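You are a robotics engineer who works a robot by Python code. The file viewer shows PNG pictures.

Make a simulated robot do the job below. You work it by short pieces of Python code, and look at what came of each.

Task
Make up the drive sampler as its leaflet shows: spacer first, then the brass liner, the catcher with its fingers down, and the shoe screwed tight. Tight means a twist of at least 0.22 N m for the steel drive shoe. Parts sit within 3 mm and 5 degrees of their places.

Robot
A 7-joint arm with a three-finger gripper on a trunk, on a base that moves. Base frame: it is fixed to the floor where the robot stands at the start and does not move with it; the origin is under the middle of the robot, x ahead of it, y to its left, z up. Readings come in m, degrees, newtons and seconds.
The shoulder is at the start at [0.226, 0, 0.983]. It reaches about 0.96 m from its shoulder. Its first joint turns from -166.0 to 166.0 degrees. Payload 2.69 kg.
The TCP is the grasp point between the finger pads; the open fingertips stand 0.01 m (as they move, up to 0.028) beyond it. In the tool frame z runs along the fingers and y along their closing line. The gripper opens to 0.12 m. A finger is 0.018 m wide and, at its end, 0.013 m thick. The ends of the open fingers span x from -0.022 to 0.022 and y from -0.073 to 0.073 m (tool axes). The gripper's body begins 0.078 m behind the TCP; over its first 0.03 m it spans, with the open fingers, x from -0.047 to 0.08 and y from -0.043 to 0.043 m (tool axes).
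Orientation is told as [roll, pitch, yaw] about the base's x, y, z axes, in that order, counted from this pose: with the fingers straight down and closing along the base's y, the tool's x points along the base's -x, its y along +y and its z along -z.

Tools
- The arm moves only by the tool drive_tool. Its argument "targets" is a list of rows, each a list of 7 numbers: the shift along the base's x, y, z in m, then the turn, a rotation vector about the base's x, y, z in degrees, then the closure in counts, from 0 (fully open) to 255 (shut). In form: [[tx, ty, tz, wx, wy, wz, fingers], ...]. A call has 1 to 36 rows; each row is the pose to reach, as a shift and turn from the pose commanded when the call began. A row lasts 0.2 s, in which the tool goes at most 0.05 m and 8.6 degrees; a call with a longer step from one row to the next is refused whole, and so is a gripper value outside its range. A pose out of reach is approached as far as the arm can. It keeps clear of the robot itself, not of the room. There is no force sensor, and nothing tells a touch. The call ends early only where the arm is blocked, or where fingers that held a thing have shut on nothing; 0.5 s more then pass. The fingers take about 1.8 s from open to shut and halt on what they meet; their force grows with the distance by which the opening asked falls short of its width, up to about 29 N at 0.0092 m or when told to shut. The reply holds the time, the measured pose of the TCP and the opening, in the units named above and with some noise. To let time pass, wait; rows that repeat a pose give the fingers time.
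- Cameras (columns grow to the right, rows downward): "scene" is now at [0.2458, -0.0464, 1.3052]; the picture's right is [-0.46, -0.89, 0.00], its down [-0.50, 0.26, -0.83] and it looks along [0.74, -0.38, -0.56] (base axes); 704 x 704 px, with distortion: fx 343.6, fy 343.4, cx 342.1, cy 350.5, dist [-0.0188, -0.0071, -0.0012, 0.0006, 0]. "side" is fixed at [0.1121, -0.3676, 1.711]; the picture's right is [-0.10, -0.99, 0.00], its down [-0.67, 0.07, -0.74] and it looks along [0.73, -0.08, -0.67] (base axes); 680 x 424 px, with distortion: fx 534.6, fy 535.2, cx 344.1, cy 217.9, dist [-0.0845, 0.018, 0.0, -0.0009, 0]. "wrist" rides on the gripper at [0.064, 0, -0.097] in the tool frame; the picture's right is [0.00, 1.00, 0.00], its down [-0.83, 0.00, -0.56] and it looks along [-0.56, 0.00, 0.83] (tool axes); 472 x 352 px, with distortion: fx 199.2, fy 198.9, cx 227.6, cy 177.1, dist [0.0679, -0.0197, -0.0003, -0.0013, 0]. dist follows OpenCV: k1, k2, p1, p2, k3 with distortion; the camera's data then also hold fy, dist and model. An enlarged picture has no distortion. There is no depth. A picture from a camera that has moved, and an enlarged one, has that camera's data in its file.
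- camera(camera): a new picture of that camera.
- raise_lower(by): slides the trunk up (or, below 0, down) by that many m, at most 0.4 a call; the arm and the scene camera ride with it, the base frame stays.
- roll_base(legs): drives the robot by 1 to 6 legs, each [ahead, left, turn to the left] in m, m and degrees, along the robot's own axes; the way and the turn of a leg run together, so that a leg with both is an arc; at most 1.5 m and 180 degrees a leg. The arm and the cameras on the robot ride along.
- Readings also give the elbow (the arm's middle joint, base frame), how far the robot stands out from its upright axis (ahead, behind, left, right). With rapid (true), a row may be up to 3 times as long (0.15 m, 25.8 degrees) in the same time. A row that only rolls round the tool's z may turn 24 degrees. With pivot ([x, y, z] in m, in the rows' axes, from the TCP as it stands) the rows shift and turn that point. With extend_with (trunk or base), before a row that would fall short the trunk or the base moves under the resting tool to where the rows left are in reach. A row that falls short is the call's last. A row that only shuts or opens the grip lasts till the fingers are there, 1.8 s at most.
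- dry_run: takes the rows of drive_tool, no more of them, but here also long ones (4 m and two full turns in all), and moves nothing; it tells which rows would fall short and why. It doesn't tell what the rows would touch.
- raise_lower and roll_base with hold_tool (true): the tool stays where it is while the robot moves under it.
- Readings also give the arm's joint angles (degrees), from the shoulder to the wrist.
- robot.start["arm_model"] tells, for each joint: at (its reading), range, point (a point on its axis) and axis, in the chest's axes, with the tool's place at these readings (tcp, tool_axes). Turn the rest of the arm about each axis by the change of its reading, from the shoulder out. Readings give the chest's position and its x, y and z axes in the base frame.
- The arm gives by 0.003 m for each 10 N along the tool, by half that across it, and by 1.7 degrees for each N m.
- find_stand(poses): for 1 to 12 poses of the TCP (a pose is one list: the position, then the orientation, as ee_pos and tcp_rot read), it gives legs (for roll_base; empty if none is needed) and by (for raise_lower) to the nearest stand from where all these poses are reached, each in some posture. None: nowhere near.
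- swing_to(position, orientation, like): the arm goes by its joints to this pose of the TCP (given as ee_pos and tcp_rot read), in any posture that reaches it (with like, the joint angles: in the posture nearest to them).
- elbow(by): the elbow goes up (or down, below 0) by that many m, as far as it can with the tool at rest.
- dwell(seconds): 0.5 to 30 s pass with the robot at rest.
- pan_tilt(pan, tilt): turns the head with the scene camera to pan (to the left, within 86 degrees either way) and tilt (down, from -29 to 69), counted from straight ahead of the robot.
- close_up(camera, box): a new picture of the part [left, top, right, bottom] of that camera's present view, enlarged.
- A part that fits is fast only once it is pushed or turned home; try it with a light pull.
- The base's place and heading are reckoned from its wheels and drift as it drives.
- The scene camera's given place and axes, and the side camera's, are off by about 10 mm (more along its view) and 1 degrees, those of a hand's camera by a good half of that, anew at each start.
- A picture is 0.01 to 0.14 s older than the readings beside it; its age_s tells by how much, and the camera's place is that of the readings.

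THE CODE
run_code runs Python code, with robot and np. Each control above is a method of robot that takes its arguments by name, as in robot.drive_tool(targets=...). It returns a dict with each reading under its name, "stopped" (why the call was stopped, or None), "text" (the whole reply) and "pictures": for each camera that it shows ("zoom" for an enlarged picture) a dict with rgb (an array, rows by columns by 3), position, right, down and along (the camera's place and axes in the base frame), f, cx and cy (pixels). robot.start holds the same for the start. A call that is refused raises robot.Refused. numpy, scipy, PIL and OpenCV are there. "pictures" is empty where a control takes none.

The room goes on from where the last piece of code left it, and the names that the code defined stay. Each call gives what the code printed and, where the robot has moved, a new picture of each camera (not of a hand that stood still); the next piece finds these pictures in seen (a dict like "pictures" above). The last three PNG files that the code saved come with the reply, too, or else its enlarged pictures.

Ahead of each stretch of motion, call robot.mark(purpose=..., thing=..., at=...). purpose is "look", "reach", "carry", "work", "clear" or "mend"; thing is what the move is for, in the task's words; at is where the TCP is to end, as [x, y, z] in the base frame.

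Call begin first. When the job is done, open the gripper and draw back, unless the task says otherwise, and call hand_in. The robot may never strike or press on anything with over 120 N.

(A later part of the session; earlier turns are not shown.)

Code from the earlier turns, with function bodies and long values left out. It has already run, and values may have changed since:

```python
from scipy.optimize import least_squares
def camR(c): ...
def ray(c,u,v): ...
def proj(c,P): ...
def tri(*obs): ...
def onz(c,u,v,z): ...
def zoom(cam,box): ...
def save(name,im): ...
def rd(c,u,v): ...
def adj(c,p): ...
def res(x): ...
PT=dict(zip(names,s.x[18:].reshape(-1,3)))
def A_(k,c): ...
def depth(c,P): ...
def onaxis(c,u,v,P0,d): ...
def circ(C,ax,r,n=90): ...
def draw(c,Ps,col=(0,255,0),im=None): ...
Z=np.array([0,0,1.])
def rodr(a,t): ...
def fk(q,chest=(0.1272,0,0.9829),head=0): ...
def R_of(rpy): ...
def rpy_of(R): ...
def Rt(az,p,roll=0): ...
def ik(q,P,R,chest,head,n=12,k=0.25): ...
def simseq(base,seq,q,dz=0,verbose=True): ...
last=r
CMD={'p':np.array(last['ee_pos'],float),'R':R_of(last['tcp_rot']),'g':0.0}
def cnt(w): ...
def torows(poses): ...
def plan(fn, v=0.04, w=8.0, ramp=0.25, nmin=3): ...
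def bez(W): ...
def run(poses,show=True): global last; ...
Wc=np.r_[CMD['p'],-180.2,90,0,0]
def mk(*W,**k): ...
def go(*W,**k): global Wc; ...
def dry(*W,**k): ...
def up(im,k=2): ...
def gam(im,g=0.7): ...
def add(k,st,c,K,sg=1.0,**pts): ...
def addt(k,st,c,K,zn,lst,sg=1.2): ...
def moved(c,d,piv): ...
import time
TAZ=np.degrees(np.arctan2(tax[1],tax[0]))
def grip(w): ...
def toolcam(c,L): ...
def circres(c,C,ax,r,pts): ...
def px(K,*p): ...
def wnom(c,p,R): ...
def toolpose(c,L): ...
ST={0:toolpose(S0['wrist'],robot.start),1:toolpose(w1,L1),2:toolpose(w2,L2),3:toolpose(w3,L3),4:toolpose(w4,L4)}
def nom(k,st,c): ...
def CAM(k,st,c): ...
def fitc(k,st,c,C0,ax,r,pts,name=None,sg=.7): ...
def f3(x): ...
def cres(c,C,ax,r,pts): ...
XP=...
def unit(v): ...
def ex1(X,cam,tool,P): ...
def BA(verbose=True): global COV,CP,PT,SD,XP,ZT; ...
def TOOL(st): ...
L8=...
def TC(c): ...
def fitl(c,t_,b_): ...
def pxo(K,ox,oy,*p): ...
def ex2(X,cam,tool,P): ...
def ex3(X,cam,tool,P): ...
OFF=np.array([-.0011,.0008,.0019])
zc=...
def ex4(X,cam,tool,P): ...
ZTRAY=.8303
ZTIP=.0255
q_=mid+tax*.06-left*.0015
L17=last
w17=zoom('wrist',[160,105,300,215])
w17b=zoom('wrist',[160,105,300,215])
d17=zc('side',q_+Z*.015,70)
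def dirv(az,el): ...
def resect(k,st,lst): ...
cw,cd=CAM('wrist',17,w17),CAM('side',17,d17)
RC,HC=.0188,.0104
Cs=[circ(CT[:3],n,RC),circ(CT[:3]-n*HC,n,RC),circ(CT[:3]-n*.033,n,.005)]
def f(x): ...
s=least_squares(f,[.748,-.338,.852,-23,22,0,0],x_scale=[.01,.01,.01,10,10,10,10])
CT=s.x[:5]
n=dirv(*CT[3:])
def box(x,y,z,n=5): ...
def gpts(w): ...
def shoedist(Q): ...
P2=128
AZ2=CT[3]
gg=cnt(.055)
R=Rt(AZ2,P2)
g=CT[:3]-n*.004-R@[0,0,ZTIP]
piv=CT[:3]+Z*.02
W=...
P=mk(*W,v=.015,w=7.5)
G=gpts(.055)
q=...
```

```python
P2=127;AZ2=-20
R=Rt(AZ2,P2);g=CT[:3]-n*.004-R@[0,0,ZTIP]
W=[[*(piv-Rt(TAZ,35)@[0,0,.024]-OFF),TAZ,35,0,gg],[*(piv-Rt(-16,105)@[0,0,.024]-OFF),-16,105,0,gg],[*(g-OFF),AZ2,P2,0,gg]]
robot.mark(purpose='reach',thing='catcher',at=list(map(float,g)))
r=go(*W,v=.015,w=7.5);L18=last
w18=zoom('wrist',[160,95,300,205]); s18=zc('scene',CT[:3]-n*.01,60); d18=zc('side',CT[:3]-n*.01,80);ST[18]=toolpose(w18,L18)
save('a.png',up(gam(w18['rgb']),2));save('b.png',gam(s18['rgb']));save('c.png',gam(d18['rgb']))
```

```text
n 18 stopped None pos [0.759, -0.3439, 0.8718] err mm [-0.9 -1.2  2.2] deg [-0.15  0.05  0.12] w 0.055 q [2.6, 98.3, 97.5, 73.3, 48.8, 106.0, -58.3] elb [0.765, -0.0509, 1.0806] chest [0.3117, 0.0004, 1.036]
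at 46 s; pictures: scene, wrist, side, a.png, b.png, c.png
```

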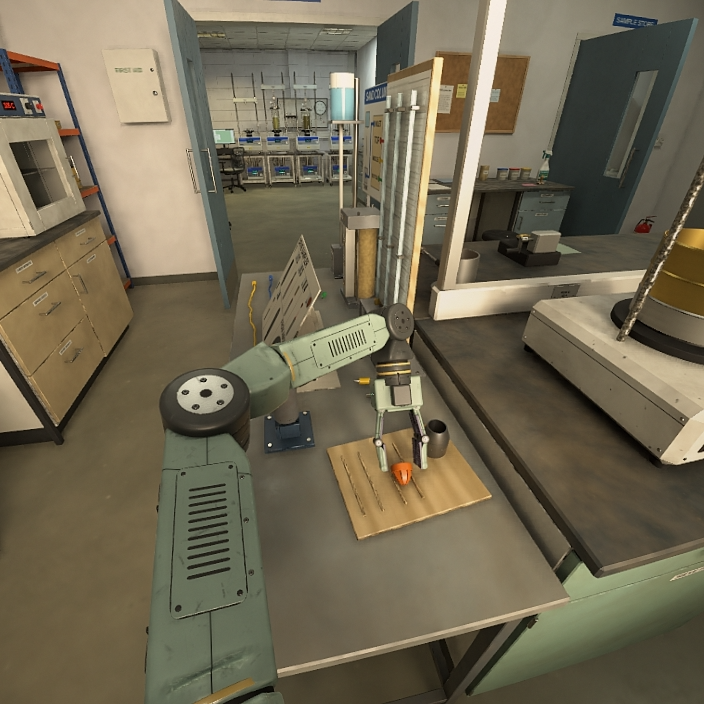

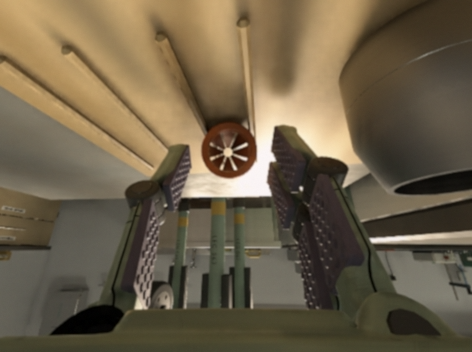

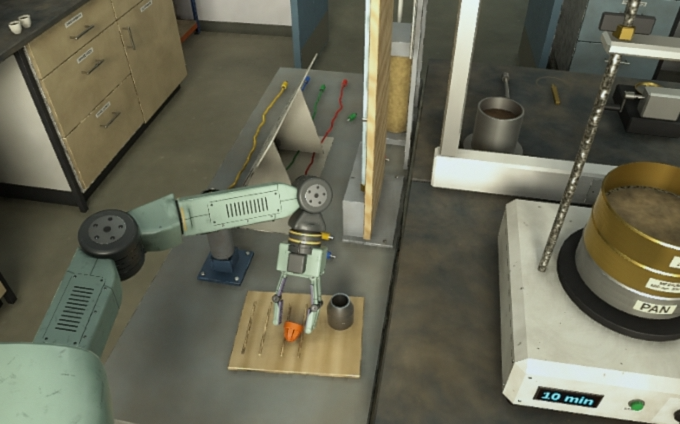

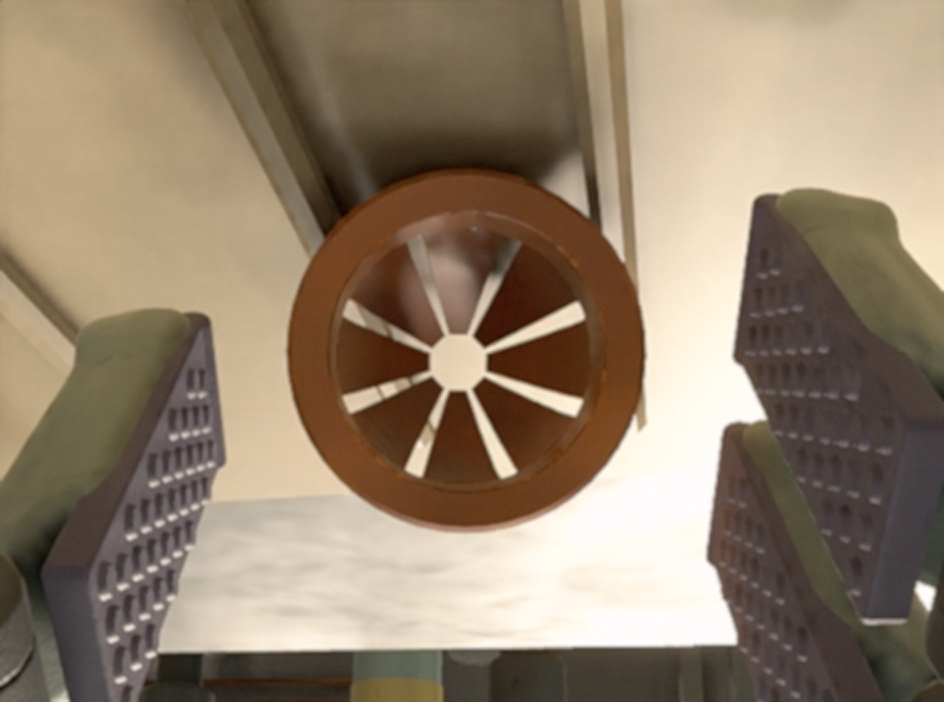

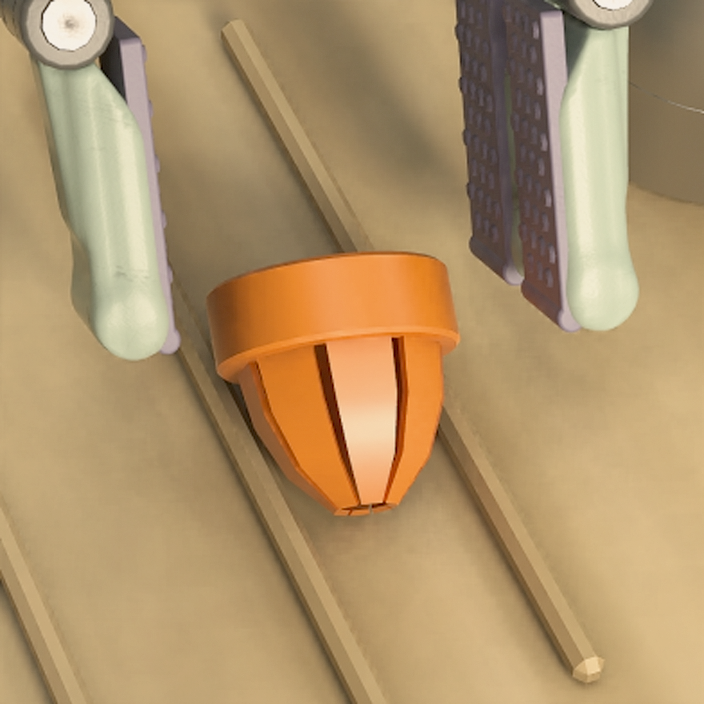

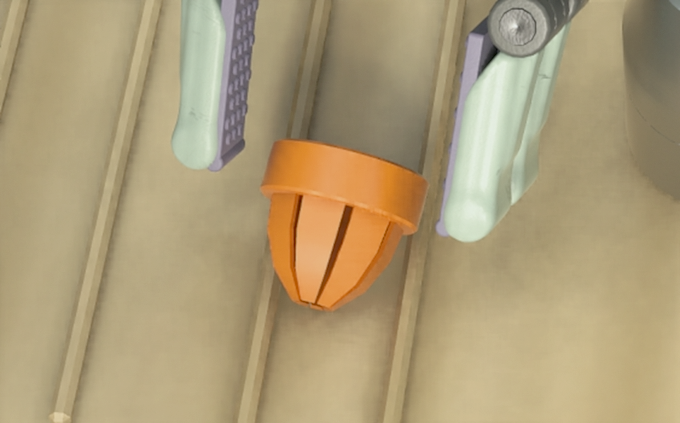

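```python
def intool(k,st,c):
    d=A_(k,c);p,R=ST[st];d['position']=R.T@(d['position']-p)
    for a in('right','down','along'):d[a]=R.T@d[a]
    return d
def shift(c,pts,uv):
    e=np.array(uv)-proj(c,np.array(pts));c=dict(c);c['cx']+=e[:,0].mean();c['cy']+=e[:,1].mean();print('shift',e.mean(0).round(1),np.abs(e-e.mean(0)).max().round(1));return c
zl=.024;hl=.0285
cs=shift(intool('scene',18,s18),[[-.0083,-hl,zl],[.0213,hl,zl],[.0047,hl,zl],[-.0047,hl,zl],[-.0213,hl,zl]],[(170,343),(477,243),(513,275),(528,289),(569,323)])
cd=shift(intool('side',18,d18),[[-.0083,-hl,zl],[-.0213,hl,zl]],[(215,165),(442,229)])
cw=TC(w18);HT=.0329
def cat_fit(O,x0):
    def f(x):
        d=unit([x[3],x[4],1]);r=[]
        for c,kind,p,sg in O:
            if kind=='tip': r.append((proj(c,x[:3]+d*HT)[0]-p[0])/sg)
            elif kind=='base': r.append(circres(c,x[:3]+d*.0004,d,RC-.0001,p)/sg)
            else: r.append(circres(c,x[:3]+d*(HC-.0002),d,RC,p)/sg)
        return np.concatenate(r)
    s=least_squares(f,x0,x_scale=[.01]*3+[.3]*2);d=unit([*s.x[3:5],1]);print('base',s.x[:3],'dir',d,np.degrees(np.arctan(s.x[3:5])),s.fun.round(1));return s.x[:3],d
cb,cdv=cat_fit([(cw,'base',px(2,(288,355),(645,352),(466,168),(466,530)),.7),(cw,'tip',px(2,(458,362)),.5),(cs,'tip',px(1,(367,509)),2),(cs,'base',px(1,(207,300),(280,266),(360,253),(420,253),(446,266)),2),(cs,'top',px(1,(216,368),(290,337),(370,325),(458,336)),2),(cd,'tip',px(1,(313,305)),2),(cd,'base',px(1,(275,143),(300,139),(360,151),(426,180)),2)],[0,0,.022,-.5,0])
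print('ring centre line',cb,cb+cdv*HC)
```

```text
shift [ 0.3 11.1] 5.7
shift [-8.8  5.6] 2.3
base [ 0.0061 -0.0007  0.0224] dir [-0.471  -0.0249  0.8818] [-28.107   -1.6153] [ 0.4 -0.3 -0.4 -0.7  0.5  0.1 -0.2 -2.7  0.4  0.7  1.3  1.6  0.5  1.1 -1.7 -1.8 -0.1 -0.2 -0.8 -0.   1.7  1.8  0.9]
ring centre line [ 0.0061 -0.0007  0.0224] [ 0.0012 -0.001   0.0315]
at 46 s; pictures: none, as the robot has not moved
```

```python
t0=CMD['p']+CMD['R']@[.0042,-.0007,.0029]
robot.mark(purpose='reach',thing='catcher',at=list(map(float,t0+OFF)))
r=go([*t0,AZ2-1,P2,0,cnt(.048)],v=.004)
r=grip(0.024);L19=last
w19=zoom('wrist',[160,95,300,205]); s19=zc('scene',CT[:3]-n*.01,60); d19=zc('side',CT[:3]-n*.01,80);ST[19]=toolpose(w19,L19)
save('a.png',up(gam(w19['rgb']),2));save('b.png',gam(s19['rgb']));save('c.png',gam(d19['rgb']))
```

```text
n 3 stopped None pos [0.7597, -0.3425, 0.8669] err mm [-1.9  0.1  2.2] deg [-0.22  0.09 -0.02] w 0.0472 q [3.0, 97.9, 97.7, 72.8, 49.6, 106.3, -57.0] elb [0.767, -0.052, 1.0789] chest [0.3117, 0.0004, 1.036]
n 1 stopped None pos [0.7597, -0.3426, 0.8668] err mm [-1.9 -0.   2.1] deg [-0.22  0.09 -0.02] w 0.0369 q [3.0, 97.9, 97.7, 72.8, 49.6, 106.3, -57.0] elb [0.767, -0.052, 1.0789] chest [0.3117, 0.0004, 1.036]
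at 48 s; pictures: scene, wrist, side, a.png, b.png, c.png
```

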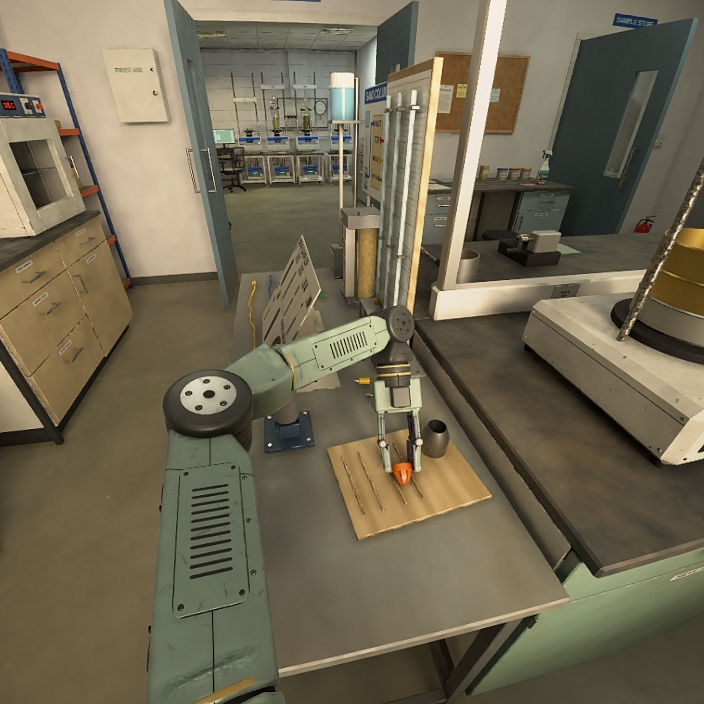

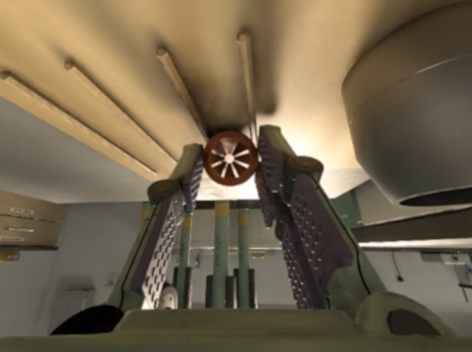

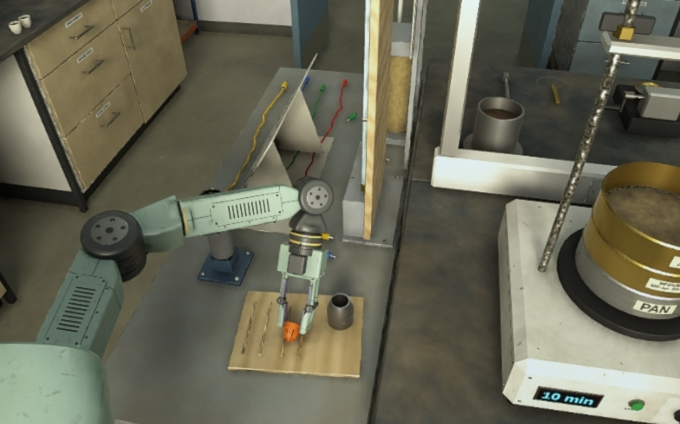

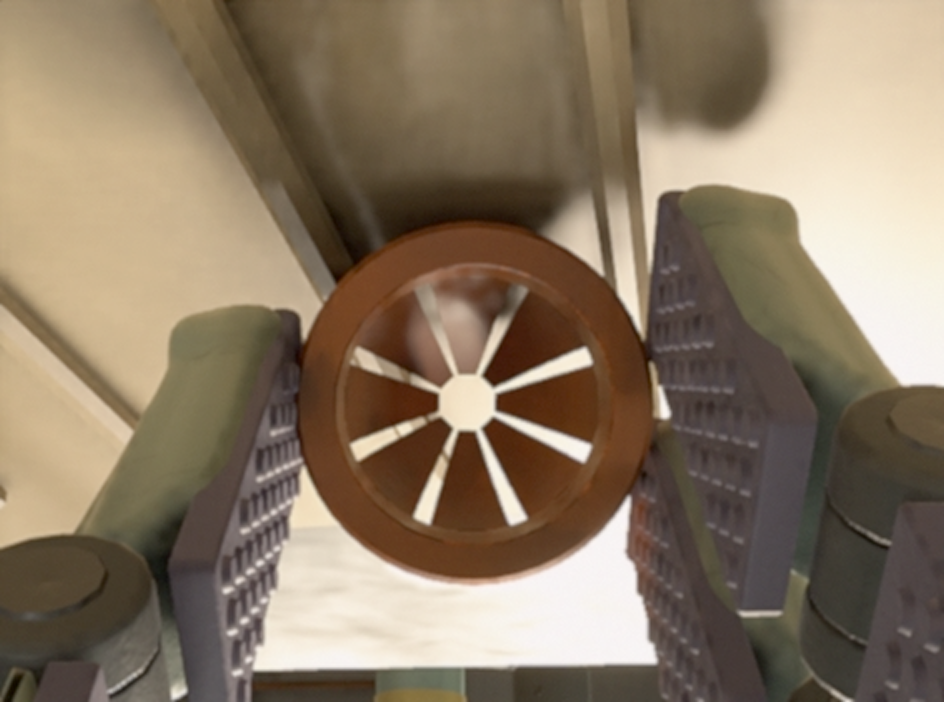

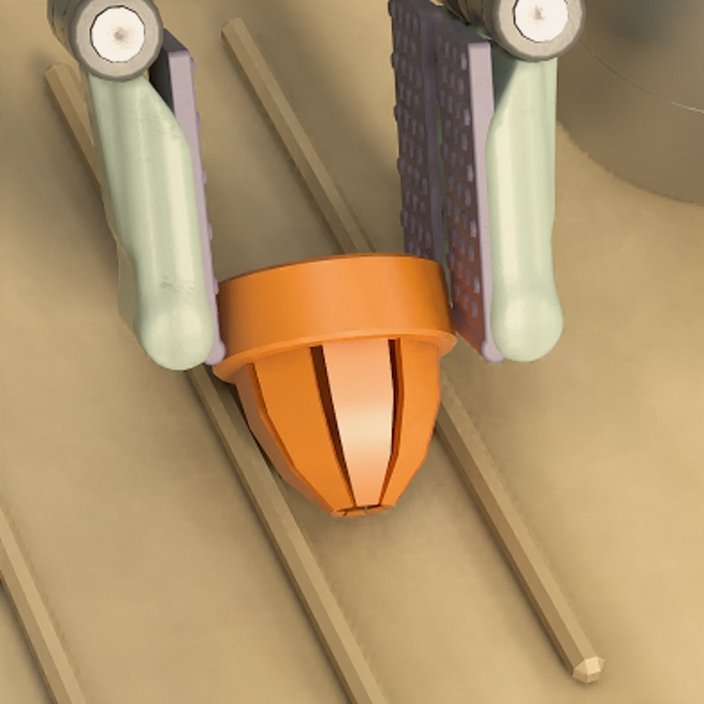

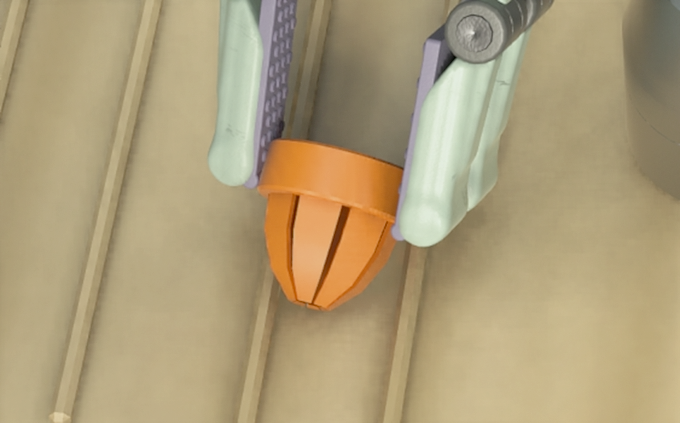

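```python
cw=TC(w19)
cb,cdv=cat_fit([(cw,'base',px(2,(298,402),(654,402),(476,220),(476,584)),.7),(cw,'tip',px(2,(467,403)),.5)],[0,0,.02,-.5,0])
def upright(d,az):
    s=least_squares(lambda x:(Rt(az,x[0],x[1])@d)[:2],[62,0]);return s.x
AZ3=0;p3,r3=upright(cdv,AZ3);print(p3,r3)
R=Rt(AZ3,p3,r3);ru=cb+cdv*HC
tgt=XP['bar']+Z*.013-R@ru-OFF;gg=Wc[6]
W=[[*(CMD['p']+[0,0.005,.07]),AZ2,118,0,gg],[0.80,-0.29,1.10,-10,80,0,gg],[*(tgt+Z*.055),AZ3,p3,r3,gg],[*tgt,AZ3,p3,r3,gg]]
P=mk(*W,v=.03,w=7);G=gpts(.037);q=np.array(last['joint angles'])
for p,R_,_ in P:
    Q=p+OFF+G@R_.T;q,e,pts=ik(q,p,R_,last['chest position'],-.2,n=8)
    seg=np.linspace(pts[3],pts[5],30);dd=np.sqrt(((seg[:,:2]-XP['bar'][:2])**2).sum(1)+np.maximum(seg[:,2]-XP['bar'][2],0)**2).min()
    print((p+OFF+R_@(cb+cdv*HT)-XP['bar']).round(3),'shoe %.3f forearm-barrel %.3f'%(shoedist(Q),dd),q.round(0))
t=robot.dry_run(targets=torows(P))['text'];print(t)
if 'every row' in t:
    robot.mark(purpose='carry',thing='catcher',at=list(map(float,tgt+OFF-Z*.01)))
    r=go(*W,v=.03,w=7);L20=last
    w20=zoom('wrist',[160,95,300,205]); s20=zc('scene',XP['bar']+Z*.01,60); d20=zc('side',XP['bar']+Z*.01,80);ST[20]=toolpose(w20,L20)
    save('a.png',up(gam(w20['rgb']),2));save('b.png',gam(s20['rgb']));save('c.png',gam(d20['rgb']))
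```

```text
base [0.0017 0.0003 0.0187] dir [-0.4636 -0.0233  0.8857] [-27.6287  -1.5077] [ 1.1  1.1 -1.1 -1.1 -0.   0. ]
62.341534909828766 -2.8787597667219433
[-0.222 -0.134 -0.19 ] shoe 0.016 forearm-barrel 0.129 [  3. 101. 101.  73.  47. 104. -55.]
[-0.221 -0.134 -0.18 ] shoe 0.020 forearm-barrel 0.137 [  3. 103. 102.  74.  45. 103. -55.]
[-0.218 -0.132 -0.163] shoe 0.029 forearm-barrel 0.149 [  1. 106. 101.  77.  46. 102. -57.]
[-0.214 -0.13  -0.139] shoe 0.045 forearm-barrel 0.169 [ -1. 108.  97.  80.  47. 101. -59.]
[-0.207 -0.126 -0.113] shoe 0.061 forearm-barrel 0.193 [ -4. 110.  93.  83.  50. 101. -62.]
[-0.198 -0.121 -0.087] shoe 0.086 forearm-barrel 0.219 [ -7. 112.  87.  86.  53. 101. -66.]
[-0.188 -0.116 -0.061] shoe 0.115 forearm-barrel 0.245 [-10. 113.  82.  89.  57. 102. -69.]
[-0.175 -0.109 -0.036] shoe 0.147 forearm-barrel 0.271 [-12. 114.  77.  92.  62. 102. -72.]
[-0.158 -0.099 -0.012] shoe 0.176 forearm-barrel 0.293 [-15. 115.  73.  93.  66. 103. -74.]
[-0.137 -0.086  0.008] shoe 0.200 forearm-barrel 0.310 [-17. 116.  70.  94.  70. 104. -75.]
[-0.113 -0.071  0.022] shoe 0.222 forearm-barrel 0.320 [-20. 116.  68.  95.  74. 104. -75.]
[-0.086 -0.055  0.031] shoe 0.243 forearm-barrel 0.323 [-22. 116.  67.  95.  78. 104. -74.]
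[-0.059 -0.038  0.035] shoe 0.264 forearm-barrel 0.321 [-24. 115.  67.  95.  82. 103. -73.]
[-0.032 -0.021  0.033] shoe 0.282 forearm-barrel 0.314 [-26. 114.  67.  95.  86. 101. -73.]
[-0.01  -0.007  0.022] shoe 0.292 forearm-barrel 0.299 [-28. 113.  68.  96.  90. 100. -73.]
[-0.002 -0.001  0.006] shoe 0.290 forearm-barrel 0.283 [-29. 111.  69.  98.  92.  98. -74.]
[-0.    -0.    -0.006] shoe 0.286 forearm-barrel 0.274 [-30. 110.  70.  99.  93.  97. -74.]
[ 0.    0.   -0.01] shoe 0.284 forearm-barrel 0.270 [-30. 110.  70. 100.  93.  97. -75.]
every row is in reach
n 18 stopped None pos [0.9354, -0.1934, 1.0699] err mm [-1.  -0.1  2.4] deg [-0.25 -0.09 -0.19] w 0.0369 q [-30.8, 112.8, 71.7, 99.9, 90.5, 94.5, -74.6] elb [0.7108, 0.1382, 1.1822] chest [0.3124, 0.0006, 1.0334]
at 52 s; pictures: scene, wrist, side, a.png, b.png, c.png
```

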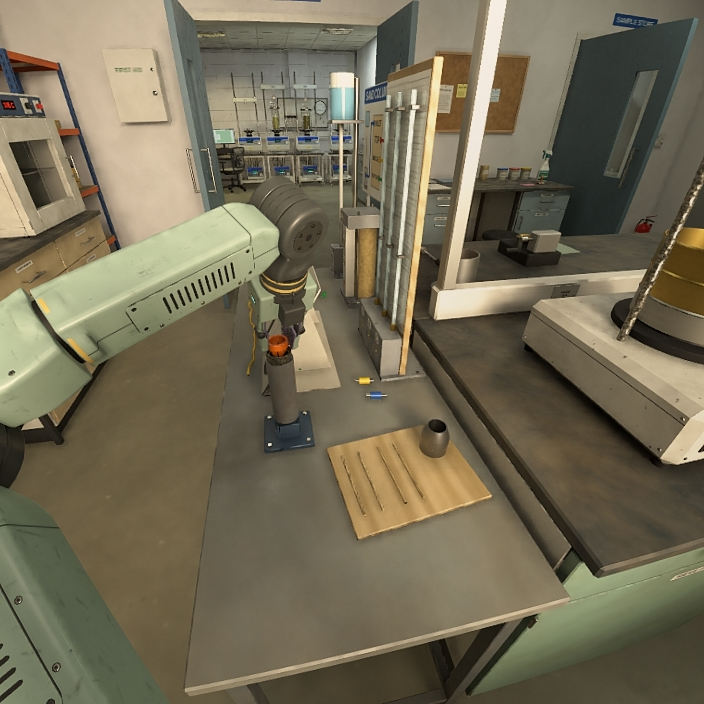

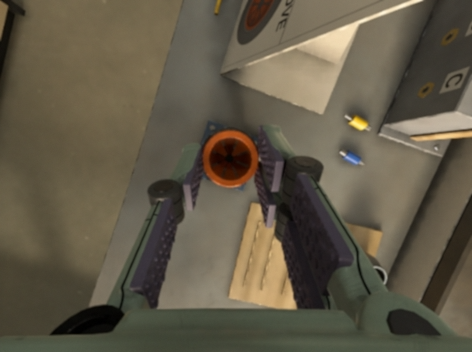

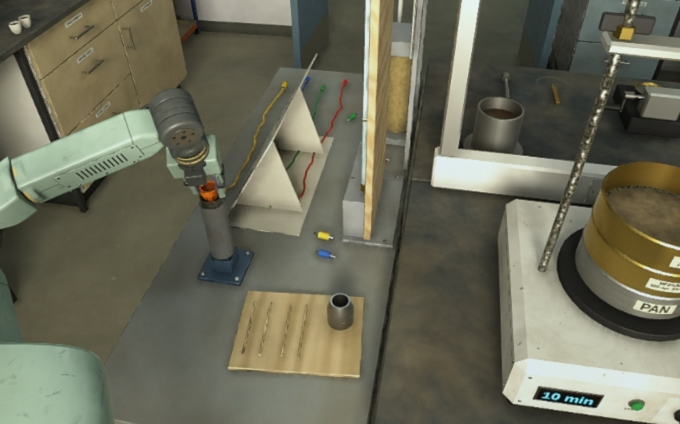

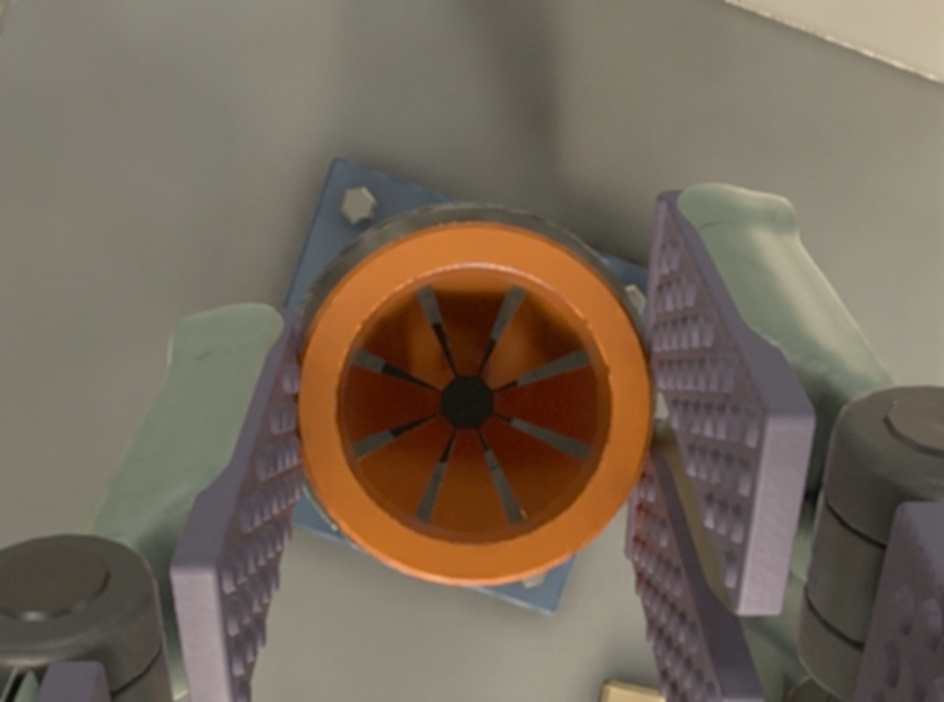

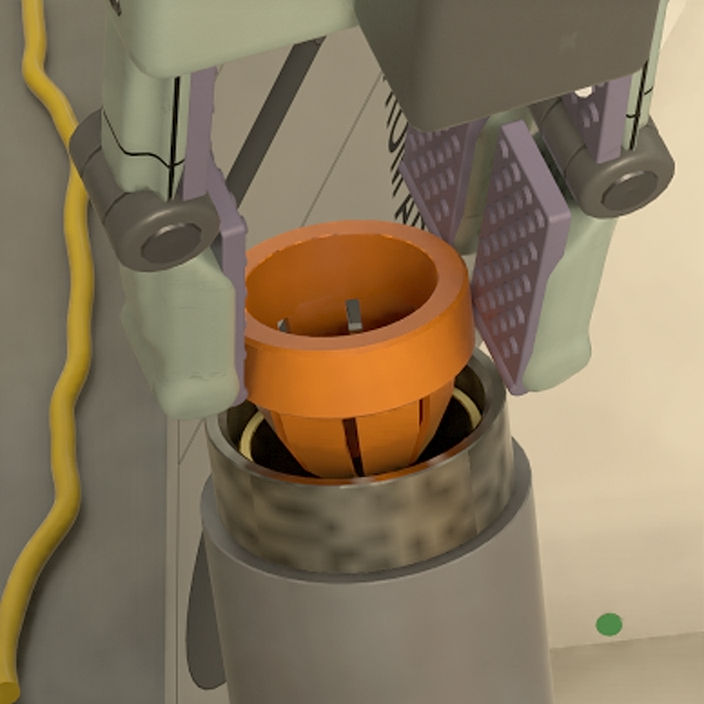

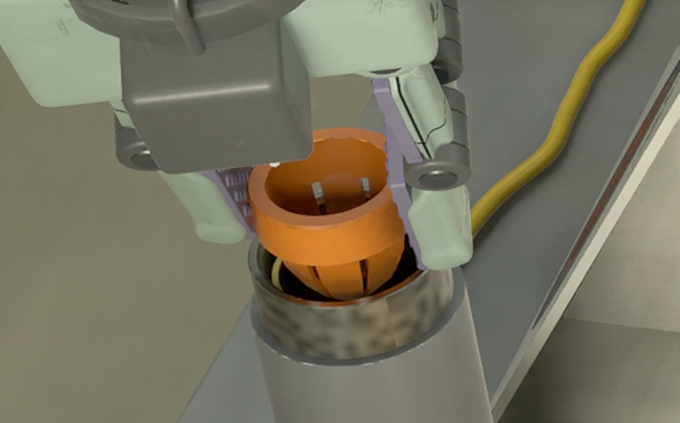

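```python
cw,cs,cd=CAM('wrist',20,w20),CAM('scene',20,s20),CAM('side',20,d20);B=XP['bar'];RN=XP['rn'][0];SH=B-Z*.0162;RS=.0252
def f(x,full=False):
    d=unit([x[3],x[4],-1]);C=x[:3]+d*.0003;D=x[:3]+d*(HC-.0003);a,b,c=x[5:7],x[7:9],x[9:11]
    r=[circres(cw,C,d,RC-.0001,px(2,(298,402),(653,402),(476,221),(476,585))+a)/.6,(proj(cw,x[:3]+d*HT)[0]-px(2,(467,402))[0]-a)/.5,
     circres(cw,B,Z,RN,px(2,(472,202),(380,223),(320,276),(570,230),(610,266),(318,505))+a)/.8,
     circres(cs,C,d,RC-.0001,px(1,(360,220),(469,268),(320,350))+b)/1.3,circres(cs,D,d,RC-.0001,px(1,(330,417),(260,405),(440,390))+b)/1.5,
     circres(cs,B,Z,RN,px(1,(204,420),(508,392),(340,490),(250,471),(450,460))+b)/1.5,circres(cs,SH,Z,RS,px(1,(201,510),(533,478),(350,583))+b)/1.3,
     circres(cd,C,d,RC-.0001,px(1,(248,190),(340,127),(318,228))+c),circres(cd,D,d,RC-.0001,px(1,(325,266),(280,258))+c),
     circres(cd,B,Z,RN,px(1,(247,262),(335,309),(290,305))+c),circres(cd,SH,Z,RS,px(1,(251,313),(340,366),(465,285))+c)]
    return [q.round(1) for q in r] if full else np.concatenate(r)
s=least_squares(f,np.r_[B+Z*.023,0,0,np.zeros(6)],x_scale=[.01]*3+[.3]*2+[30]*6);print(s.x,f(s.x,True))
d=unit([*s.x[3:5],-1]);und=s.x[:3]+d*HC;print('underside - rim',(und-B)*1000,np.degrees(s.x[3:5]))
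p0,R=ST[20]; base_w=s.x[:3]
G2=np.vstack([box((-.022,.022),(.0184,.032),(.0,.0255),23),box((-.009,.009),(-.032,-.0184),(.0,.0255),12)])
Q=(G2-cb)@R.T+base_w-und; m=np.linalg.norm(Q[:,:2],axis=1)<RN+.0003;print('finger below ring underside over the rim',Q[m,2].min())
```

```text
[ 0.9439 -0.1928  1.0522  0.0012 -0.0065 -3.0603  6.9723  1.358   0.9183  1.5215  1.0723] [array([-0.2, -1.6, -4.6, -3.6]), array([ 0.2, -0.5]), array([-0.4,  0.4, -0. ,  1.3,  1.2,  4. ]), array([-1.3,  1. ,  4.8]), array([-3.1, -3.9, -3.2]), array([ 0.8,  1.3,  1.6, -0.9, -0.3]), array([ 0.3,  0.6, -3. ]), array([ 0.9, -1.8,  2.5]), array([-2.6, -2.5]), array([0.9, 0.6, 1.5]), array([-1.7, -2.7, -0.1])]
underside - rim [-1.6898 -0.1353 11.4894] [ 0.0662 -0.373 ]
finger below ring underside over the rim -0.003299577167085843
at 52 s; pictures: none, as the robot has not moved
```

```python
r=go([*(CMD['p']+[.00145,.0001,-.0085]),AZ3,p3,r3,Wc[6]],v=.004);L21=last
w21=zoom('wrist',[160,95,300,205]); s21=zc('scene',XP['bar']+Z*.01,60); d21=zc('side',XP['bar']+Z*.01,80);ST[21]=toolpose(w21,L21)
save('a.png',up(gam(w21['rgb']),2));save('b.png',gam(s21['rgb']));save('c.png',gam(d21['rgb']))
```

```text
n 4 stopped None pos [0.9369, -0.1924, 1.0616] err mm [-1.   0.8  2.6] deg [-0.34 -0.2  -0.23] w 0.0369 q [-30.9, 112.2, 72.4, 100.6, 91.1, 93.8, -75.0] elb [0.7121, 0.1369, 1.1796] chest [0.3123, 0.0006, 1.0335]
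at 53 s; pictures: scene, wrist, side, a.png, b.png, c.png
```

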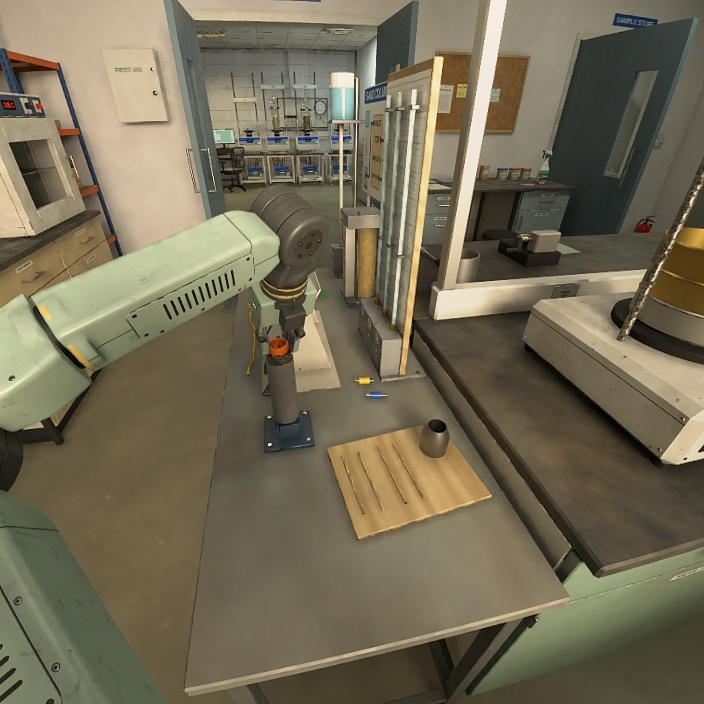

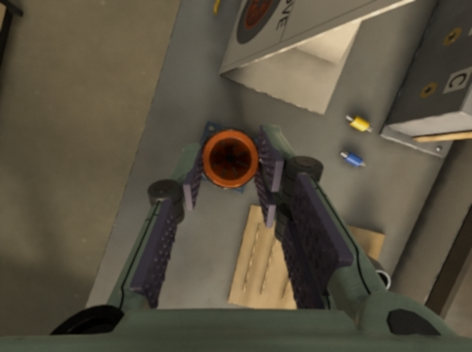

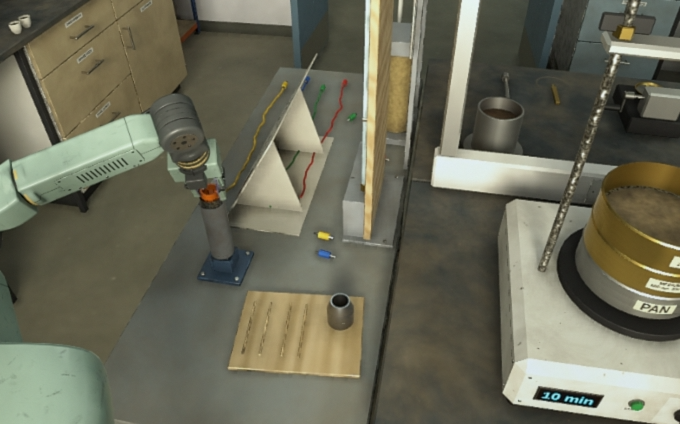

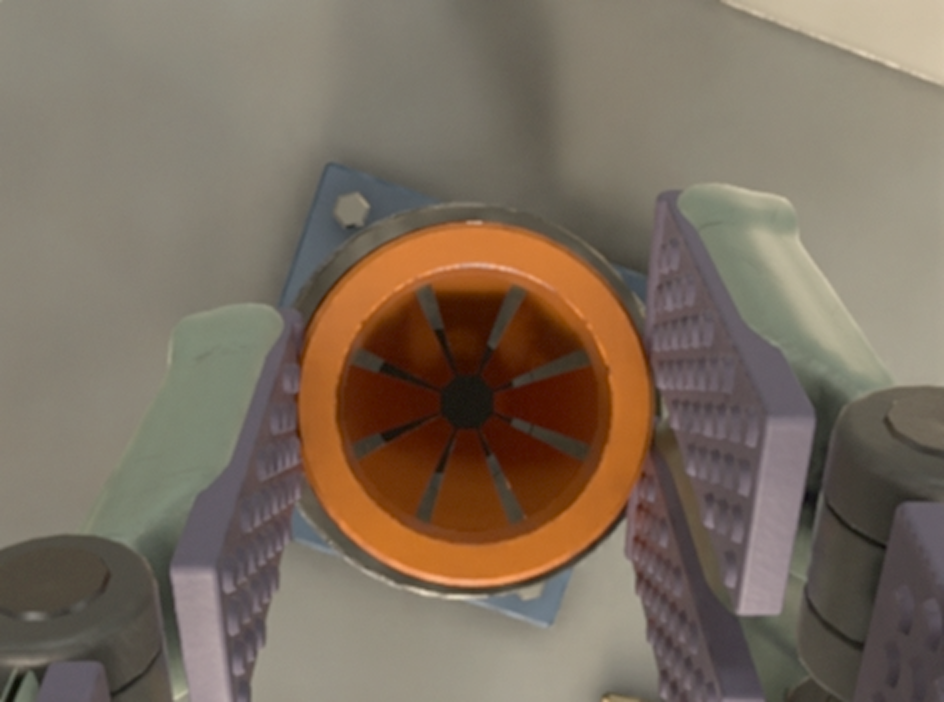

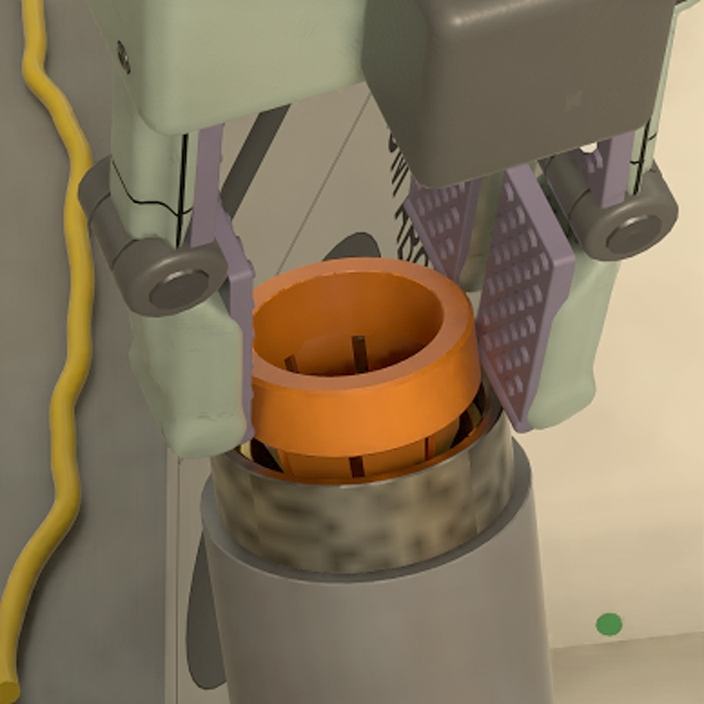

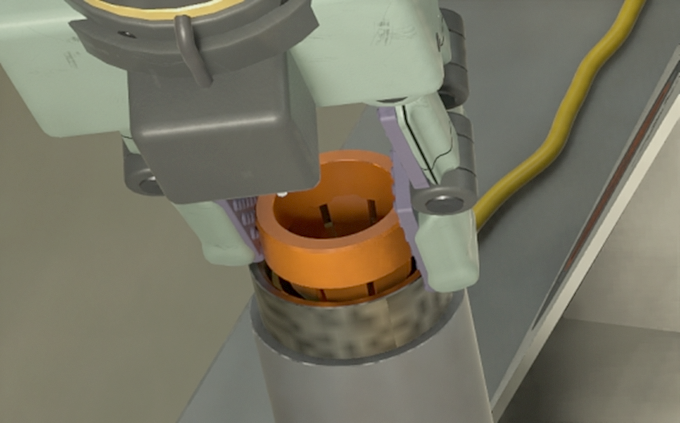

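```python
c=zoom('wrist',[188,126,272,190]);im=np.mean([zoom('wrist',[188,126,272,190])['rgb'] for i in range(5)],0)
save('a.png',up(gam(im,.6),3));w21b=c;print(c['f'])
```

```text
1095.1
at 53 s; pictures: a.png
```

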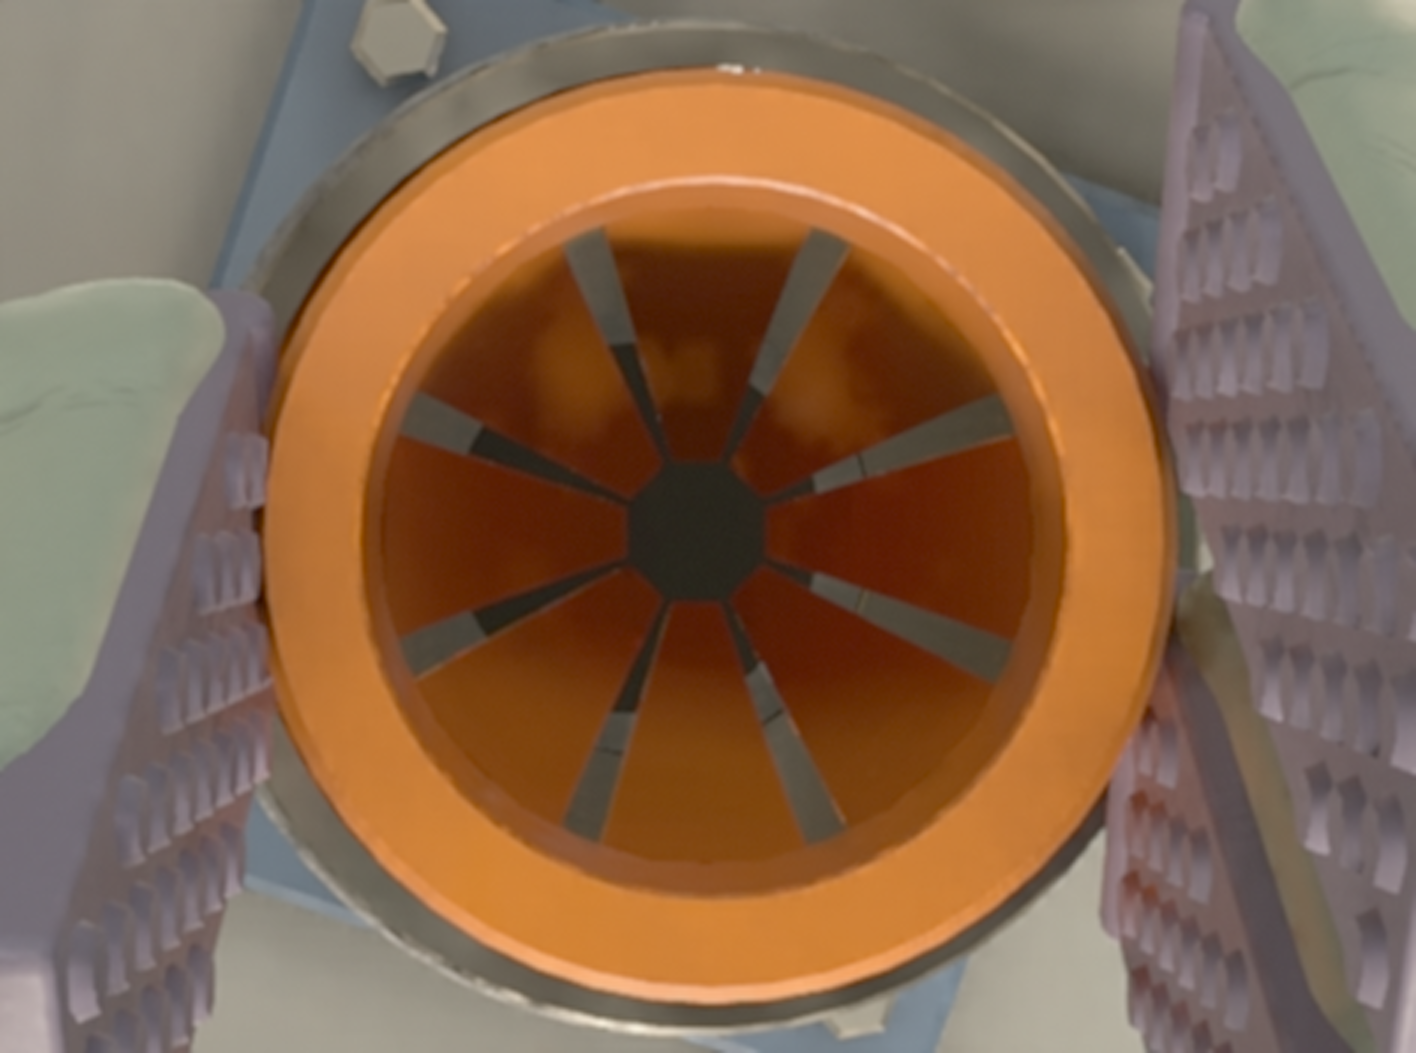

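```python
r=go([*(CMD['p']+[.0003,.00065,-.0005]),AZ3,p3,r3,Wc[6]],v=.004,nmin=2)
c=zoom('wrist',[188,126,272,190]);save('a.png',up(gam(c['rgb'],.6),2))
CAT_CMD=dict(CMD)
robot.mark(purpose='clear',thing='catcher',at=list(map(float,last['ee_pos'])))
r=grip(0.056);L22=last
w22=zoom('wrist',[188,126,272,190]); s22=zc('scene',XP['bar']+Z*.01,60);ST[22]=toolpose(w22,L22)
save('b.png',up(gam(w22['rgb'],.6),2));save('c.png',gam(s22['rgb']))
```

```text
n 2 stopped None pos [0.937, -0.1924, 1.0615] err mm [-1.2  0.1  3. ] deg [-0.44 -0.   -0.18] w 0.0369 q [-31.0, 112.2, 72.3, 100.6, 91.1, 93.7, -74.9] elb [0.7121, 0.1369, 1.1796] chest [0.3123, 0.0005, 1.0335]
n 1 stopped None pos [0.9369, -0.1905, 1.0599] err mm [-1.3  2.   1.4] deg [-0.07 -0.18  0.21] w 0.0557 q [-30.9, 112.3, 72.7, 100.7, 91.4, 93.9, -75.4] elb [0.7113, 0.1408, 1.1818] chest [0.3124, 0.0006, 1.0334]
at 54 s; pictures: scene, wrist, side, a.png, b.png, c.png
```

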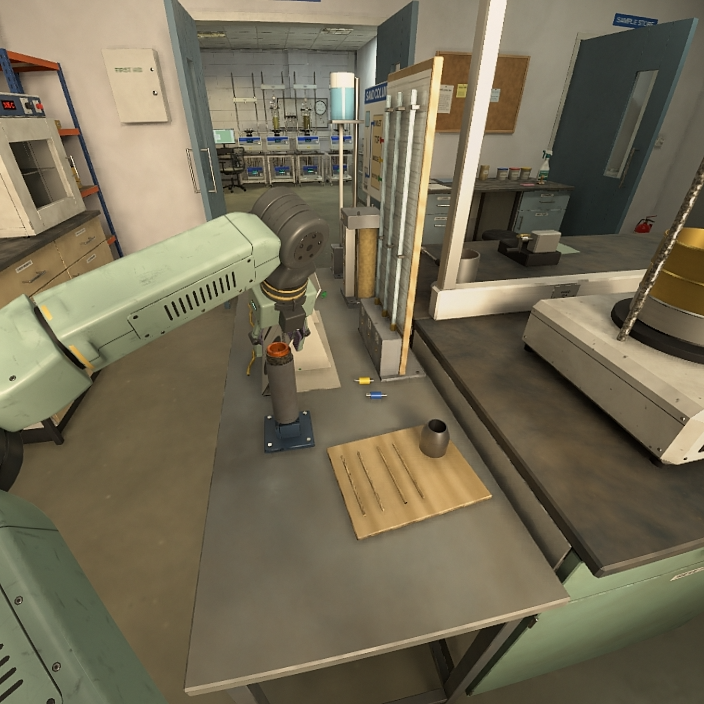

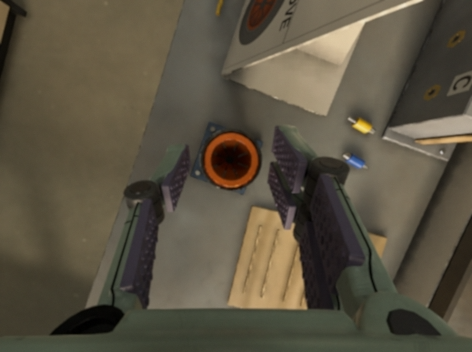

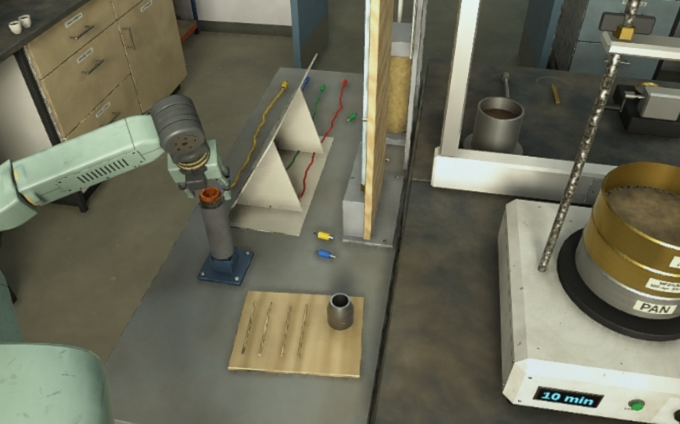

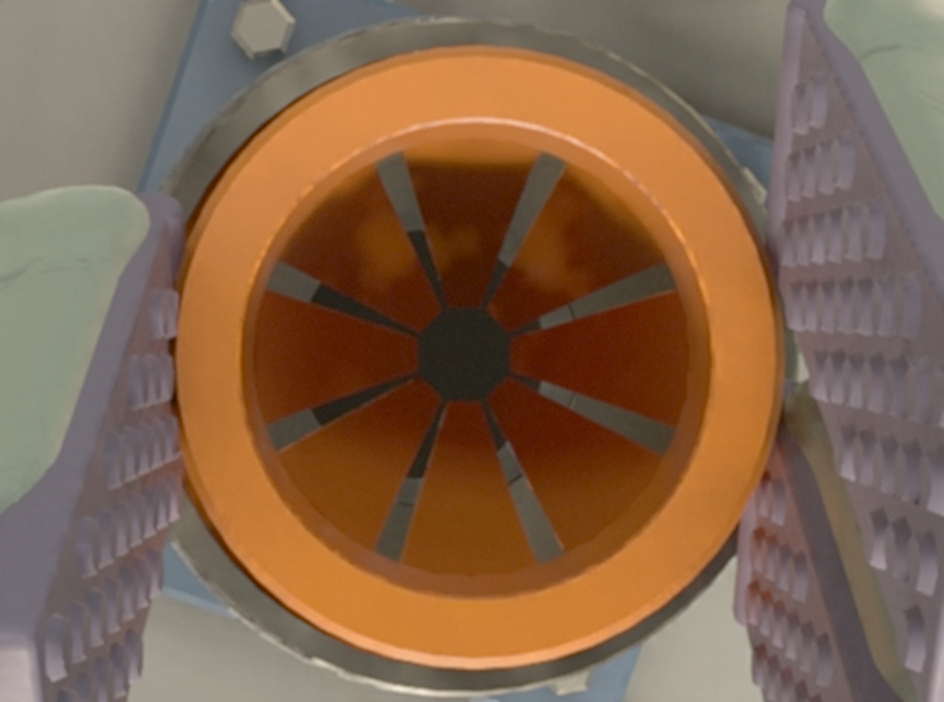

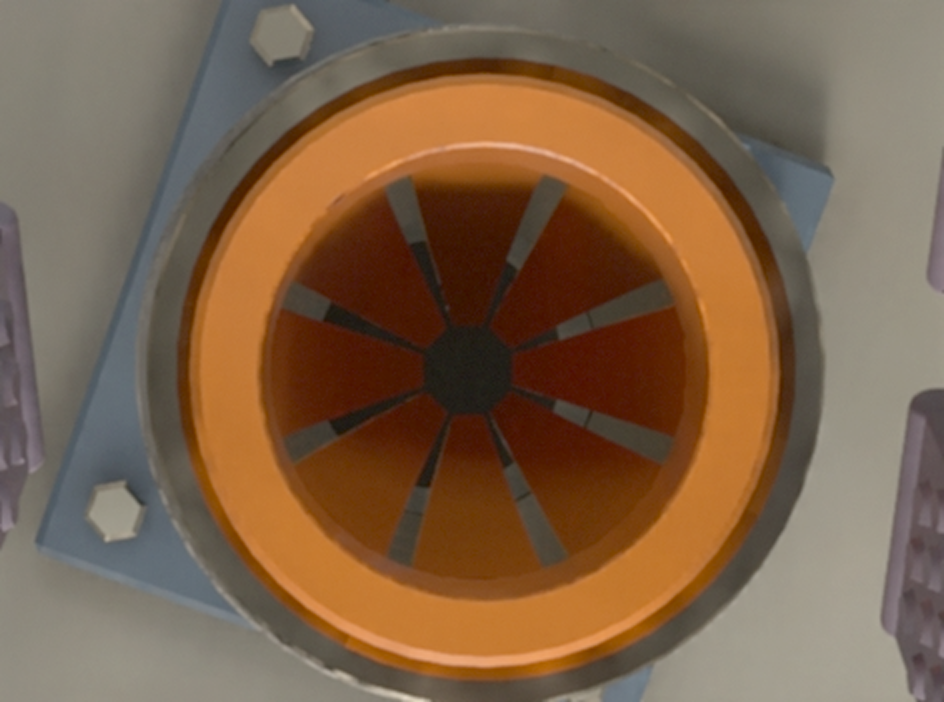

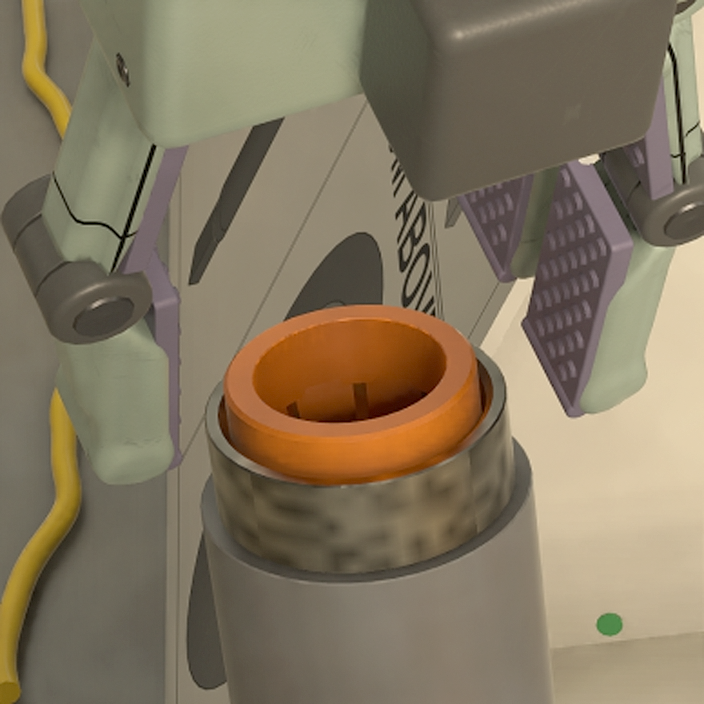

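```python
cs=CAM('scene',22,s22)
def f(x): return np.r_[circres(cs,B+Z*x[0],unit([x[3],x[4],1]),RC-.0001,px(1,(223,392),(365,305),(478,355),(330,438))+x[1:3]),circres(cs,B,Z,RN,px(1,(204,420),(508,392),(340,490),(250,471),(450,460))+x[1:3])]
s=least_squares(f,[.004,0,0,0,0],x_scale=[.01,30,30,.3,.3]);print('catcher proud',s.x,s.fun.round(1))
OFF=np.array([-.0011,.0008,.0019])
AZS=60;g=np.r_[PT['sht'][:2],ZTRAY+.036];gg=cnt(.074)
W=[[*(CMD['p']+[-.012,-.003,.04]),4,66,r3*.7,cnt(.062)],[*(g-OFF+[.01,.015,.16]),AZS-3,90,0,gg],[*(g-OFF+[0,0,.06]),AZS,90,0,gg],[*(g-OFF),AZS,90,0,gg]]
P=mk(*W,v=.035);print(np.array([p for p,R,_ in P]).round(3))
t=robot.dry_run(targets=torows(P))['text'];print(t)
if 'every row' in t and abs(s.x[0]-.0045)<.0015:
    robot.mark(purpose='reach',thing='drive shoe',at=list(map(float,g)))
    r=go(*W,v=.035);L23=last
    w23=zoom('wrist',[140,95,320,240]); s23=zc('scene',g,80); d23=zc('side',g,100);ST[23]=toolpose(w23,L23)
    save('a.png',up(gam(w23['rgb']),2));save('b.png',gam(s23['rgb']));save('c.png',gam(d23['rgb']))
```

```text
catcher proud [0.0061 1.5812 0.3064 0.0228 0.0171] [ 4.   0.1  2.  -0.1  0.8  2.2  1.9 -1.9 -0.6]
[[ 0.936 -0.193  1.063]
 [ 0.929 -0.2    1.073]
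 [ 0.914 -0.218  1.079]
 [ 0.894 -0.246  1.077]
 [ 0.875 -0.274  1.071]
 [ 0.856 -0.302  1.063]
 [ 0.837 -0.33   1.053]
 [ 0.819 -0.358  1.041]
 [ 0.801 -0.384  1.026]
 [ 0.786 -0.408  1.006]
 [ 0.775 -0.424  0.977]
 [ 0.772 -0.428  0.943]
 [ 0.77  -0.431  0.909]
 [ 0.77  -0.432  0.884]
 [ 0.77  -0.432  0.869]
 [ 0.77  -0.432  0.864]]
every row is in reach
at 54 s; pictures: scene, wrist, side
```

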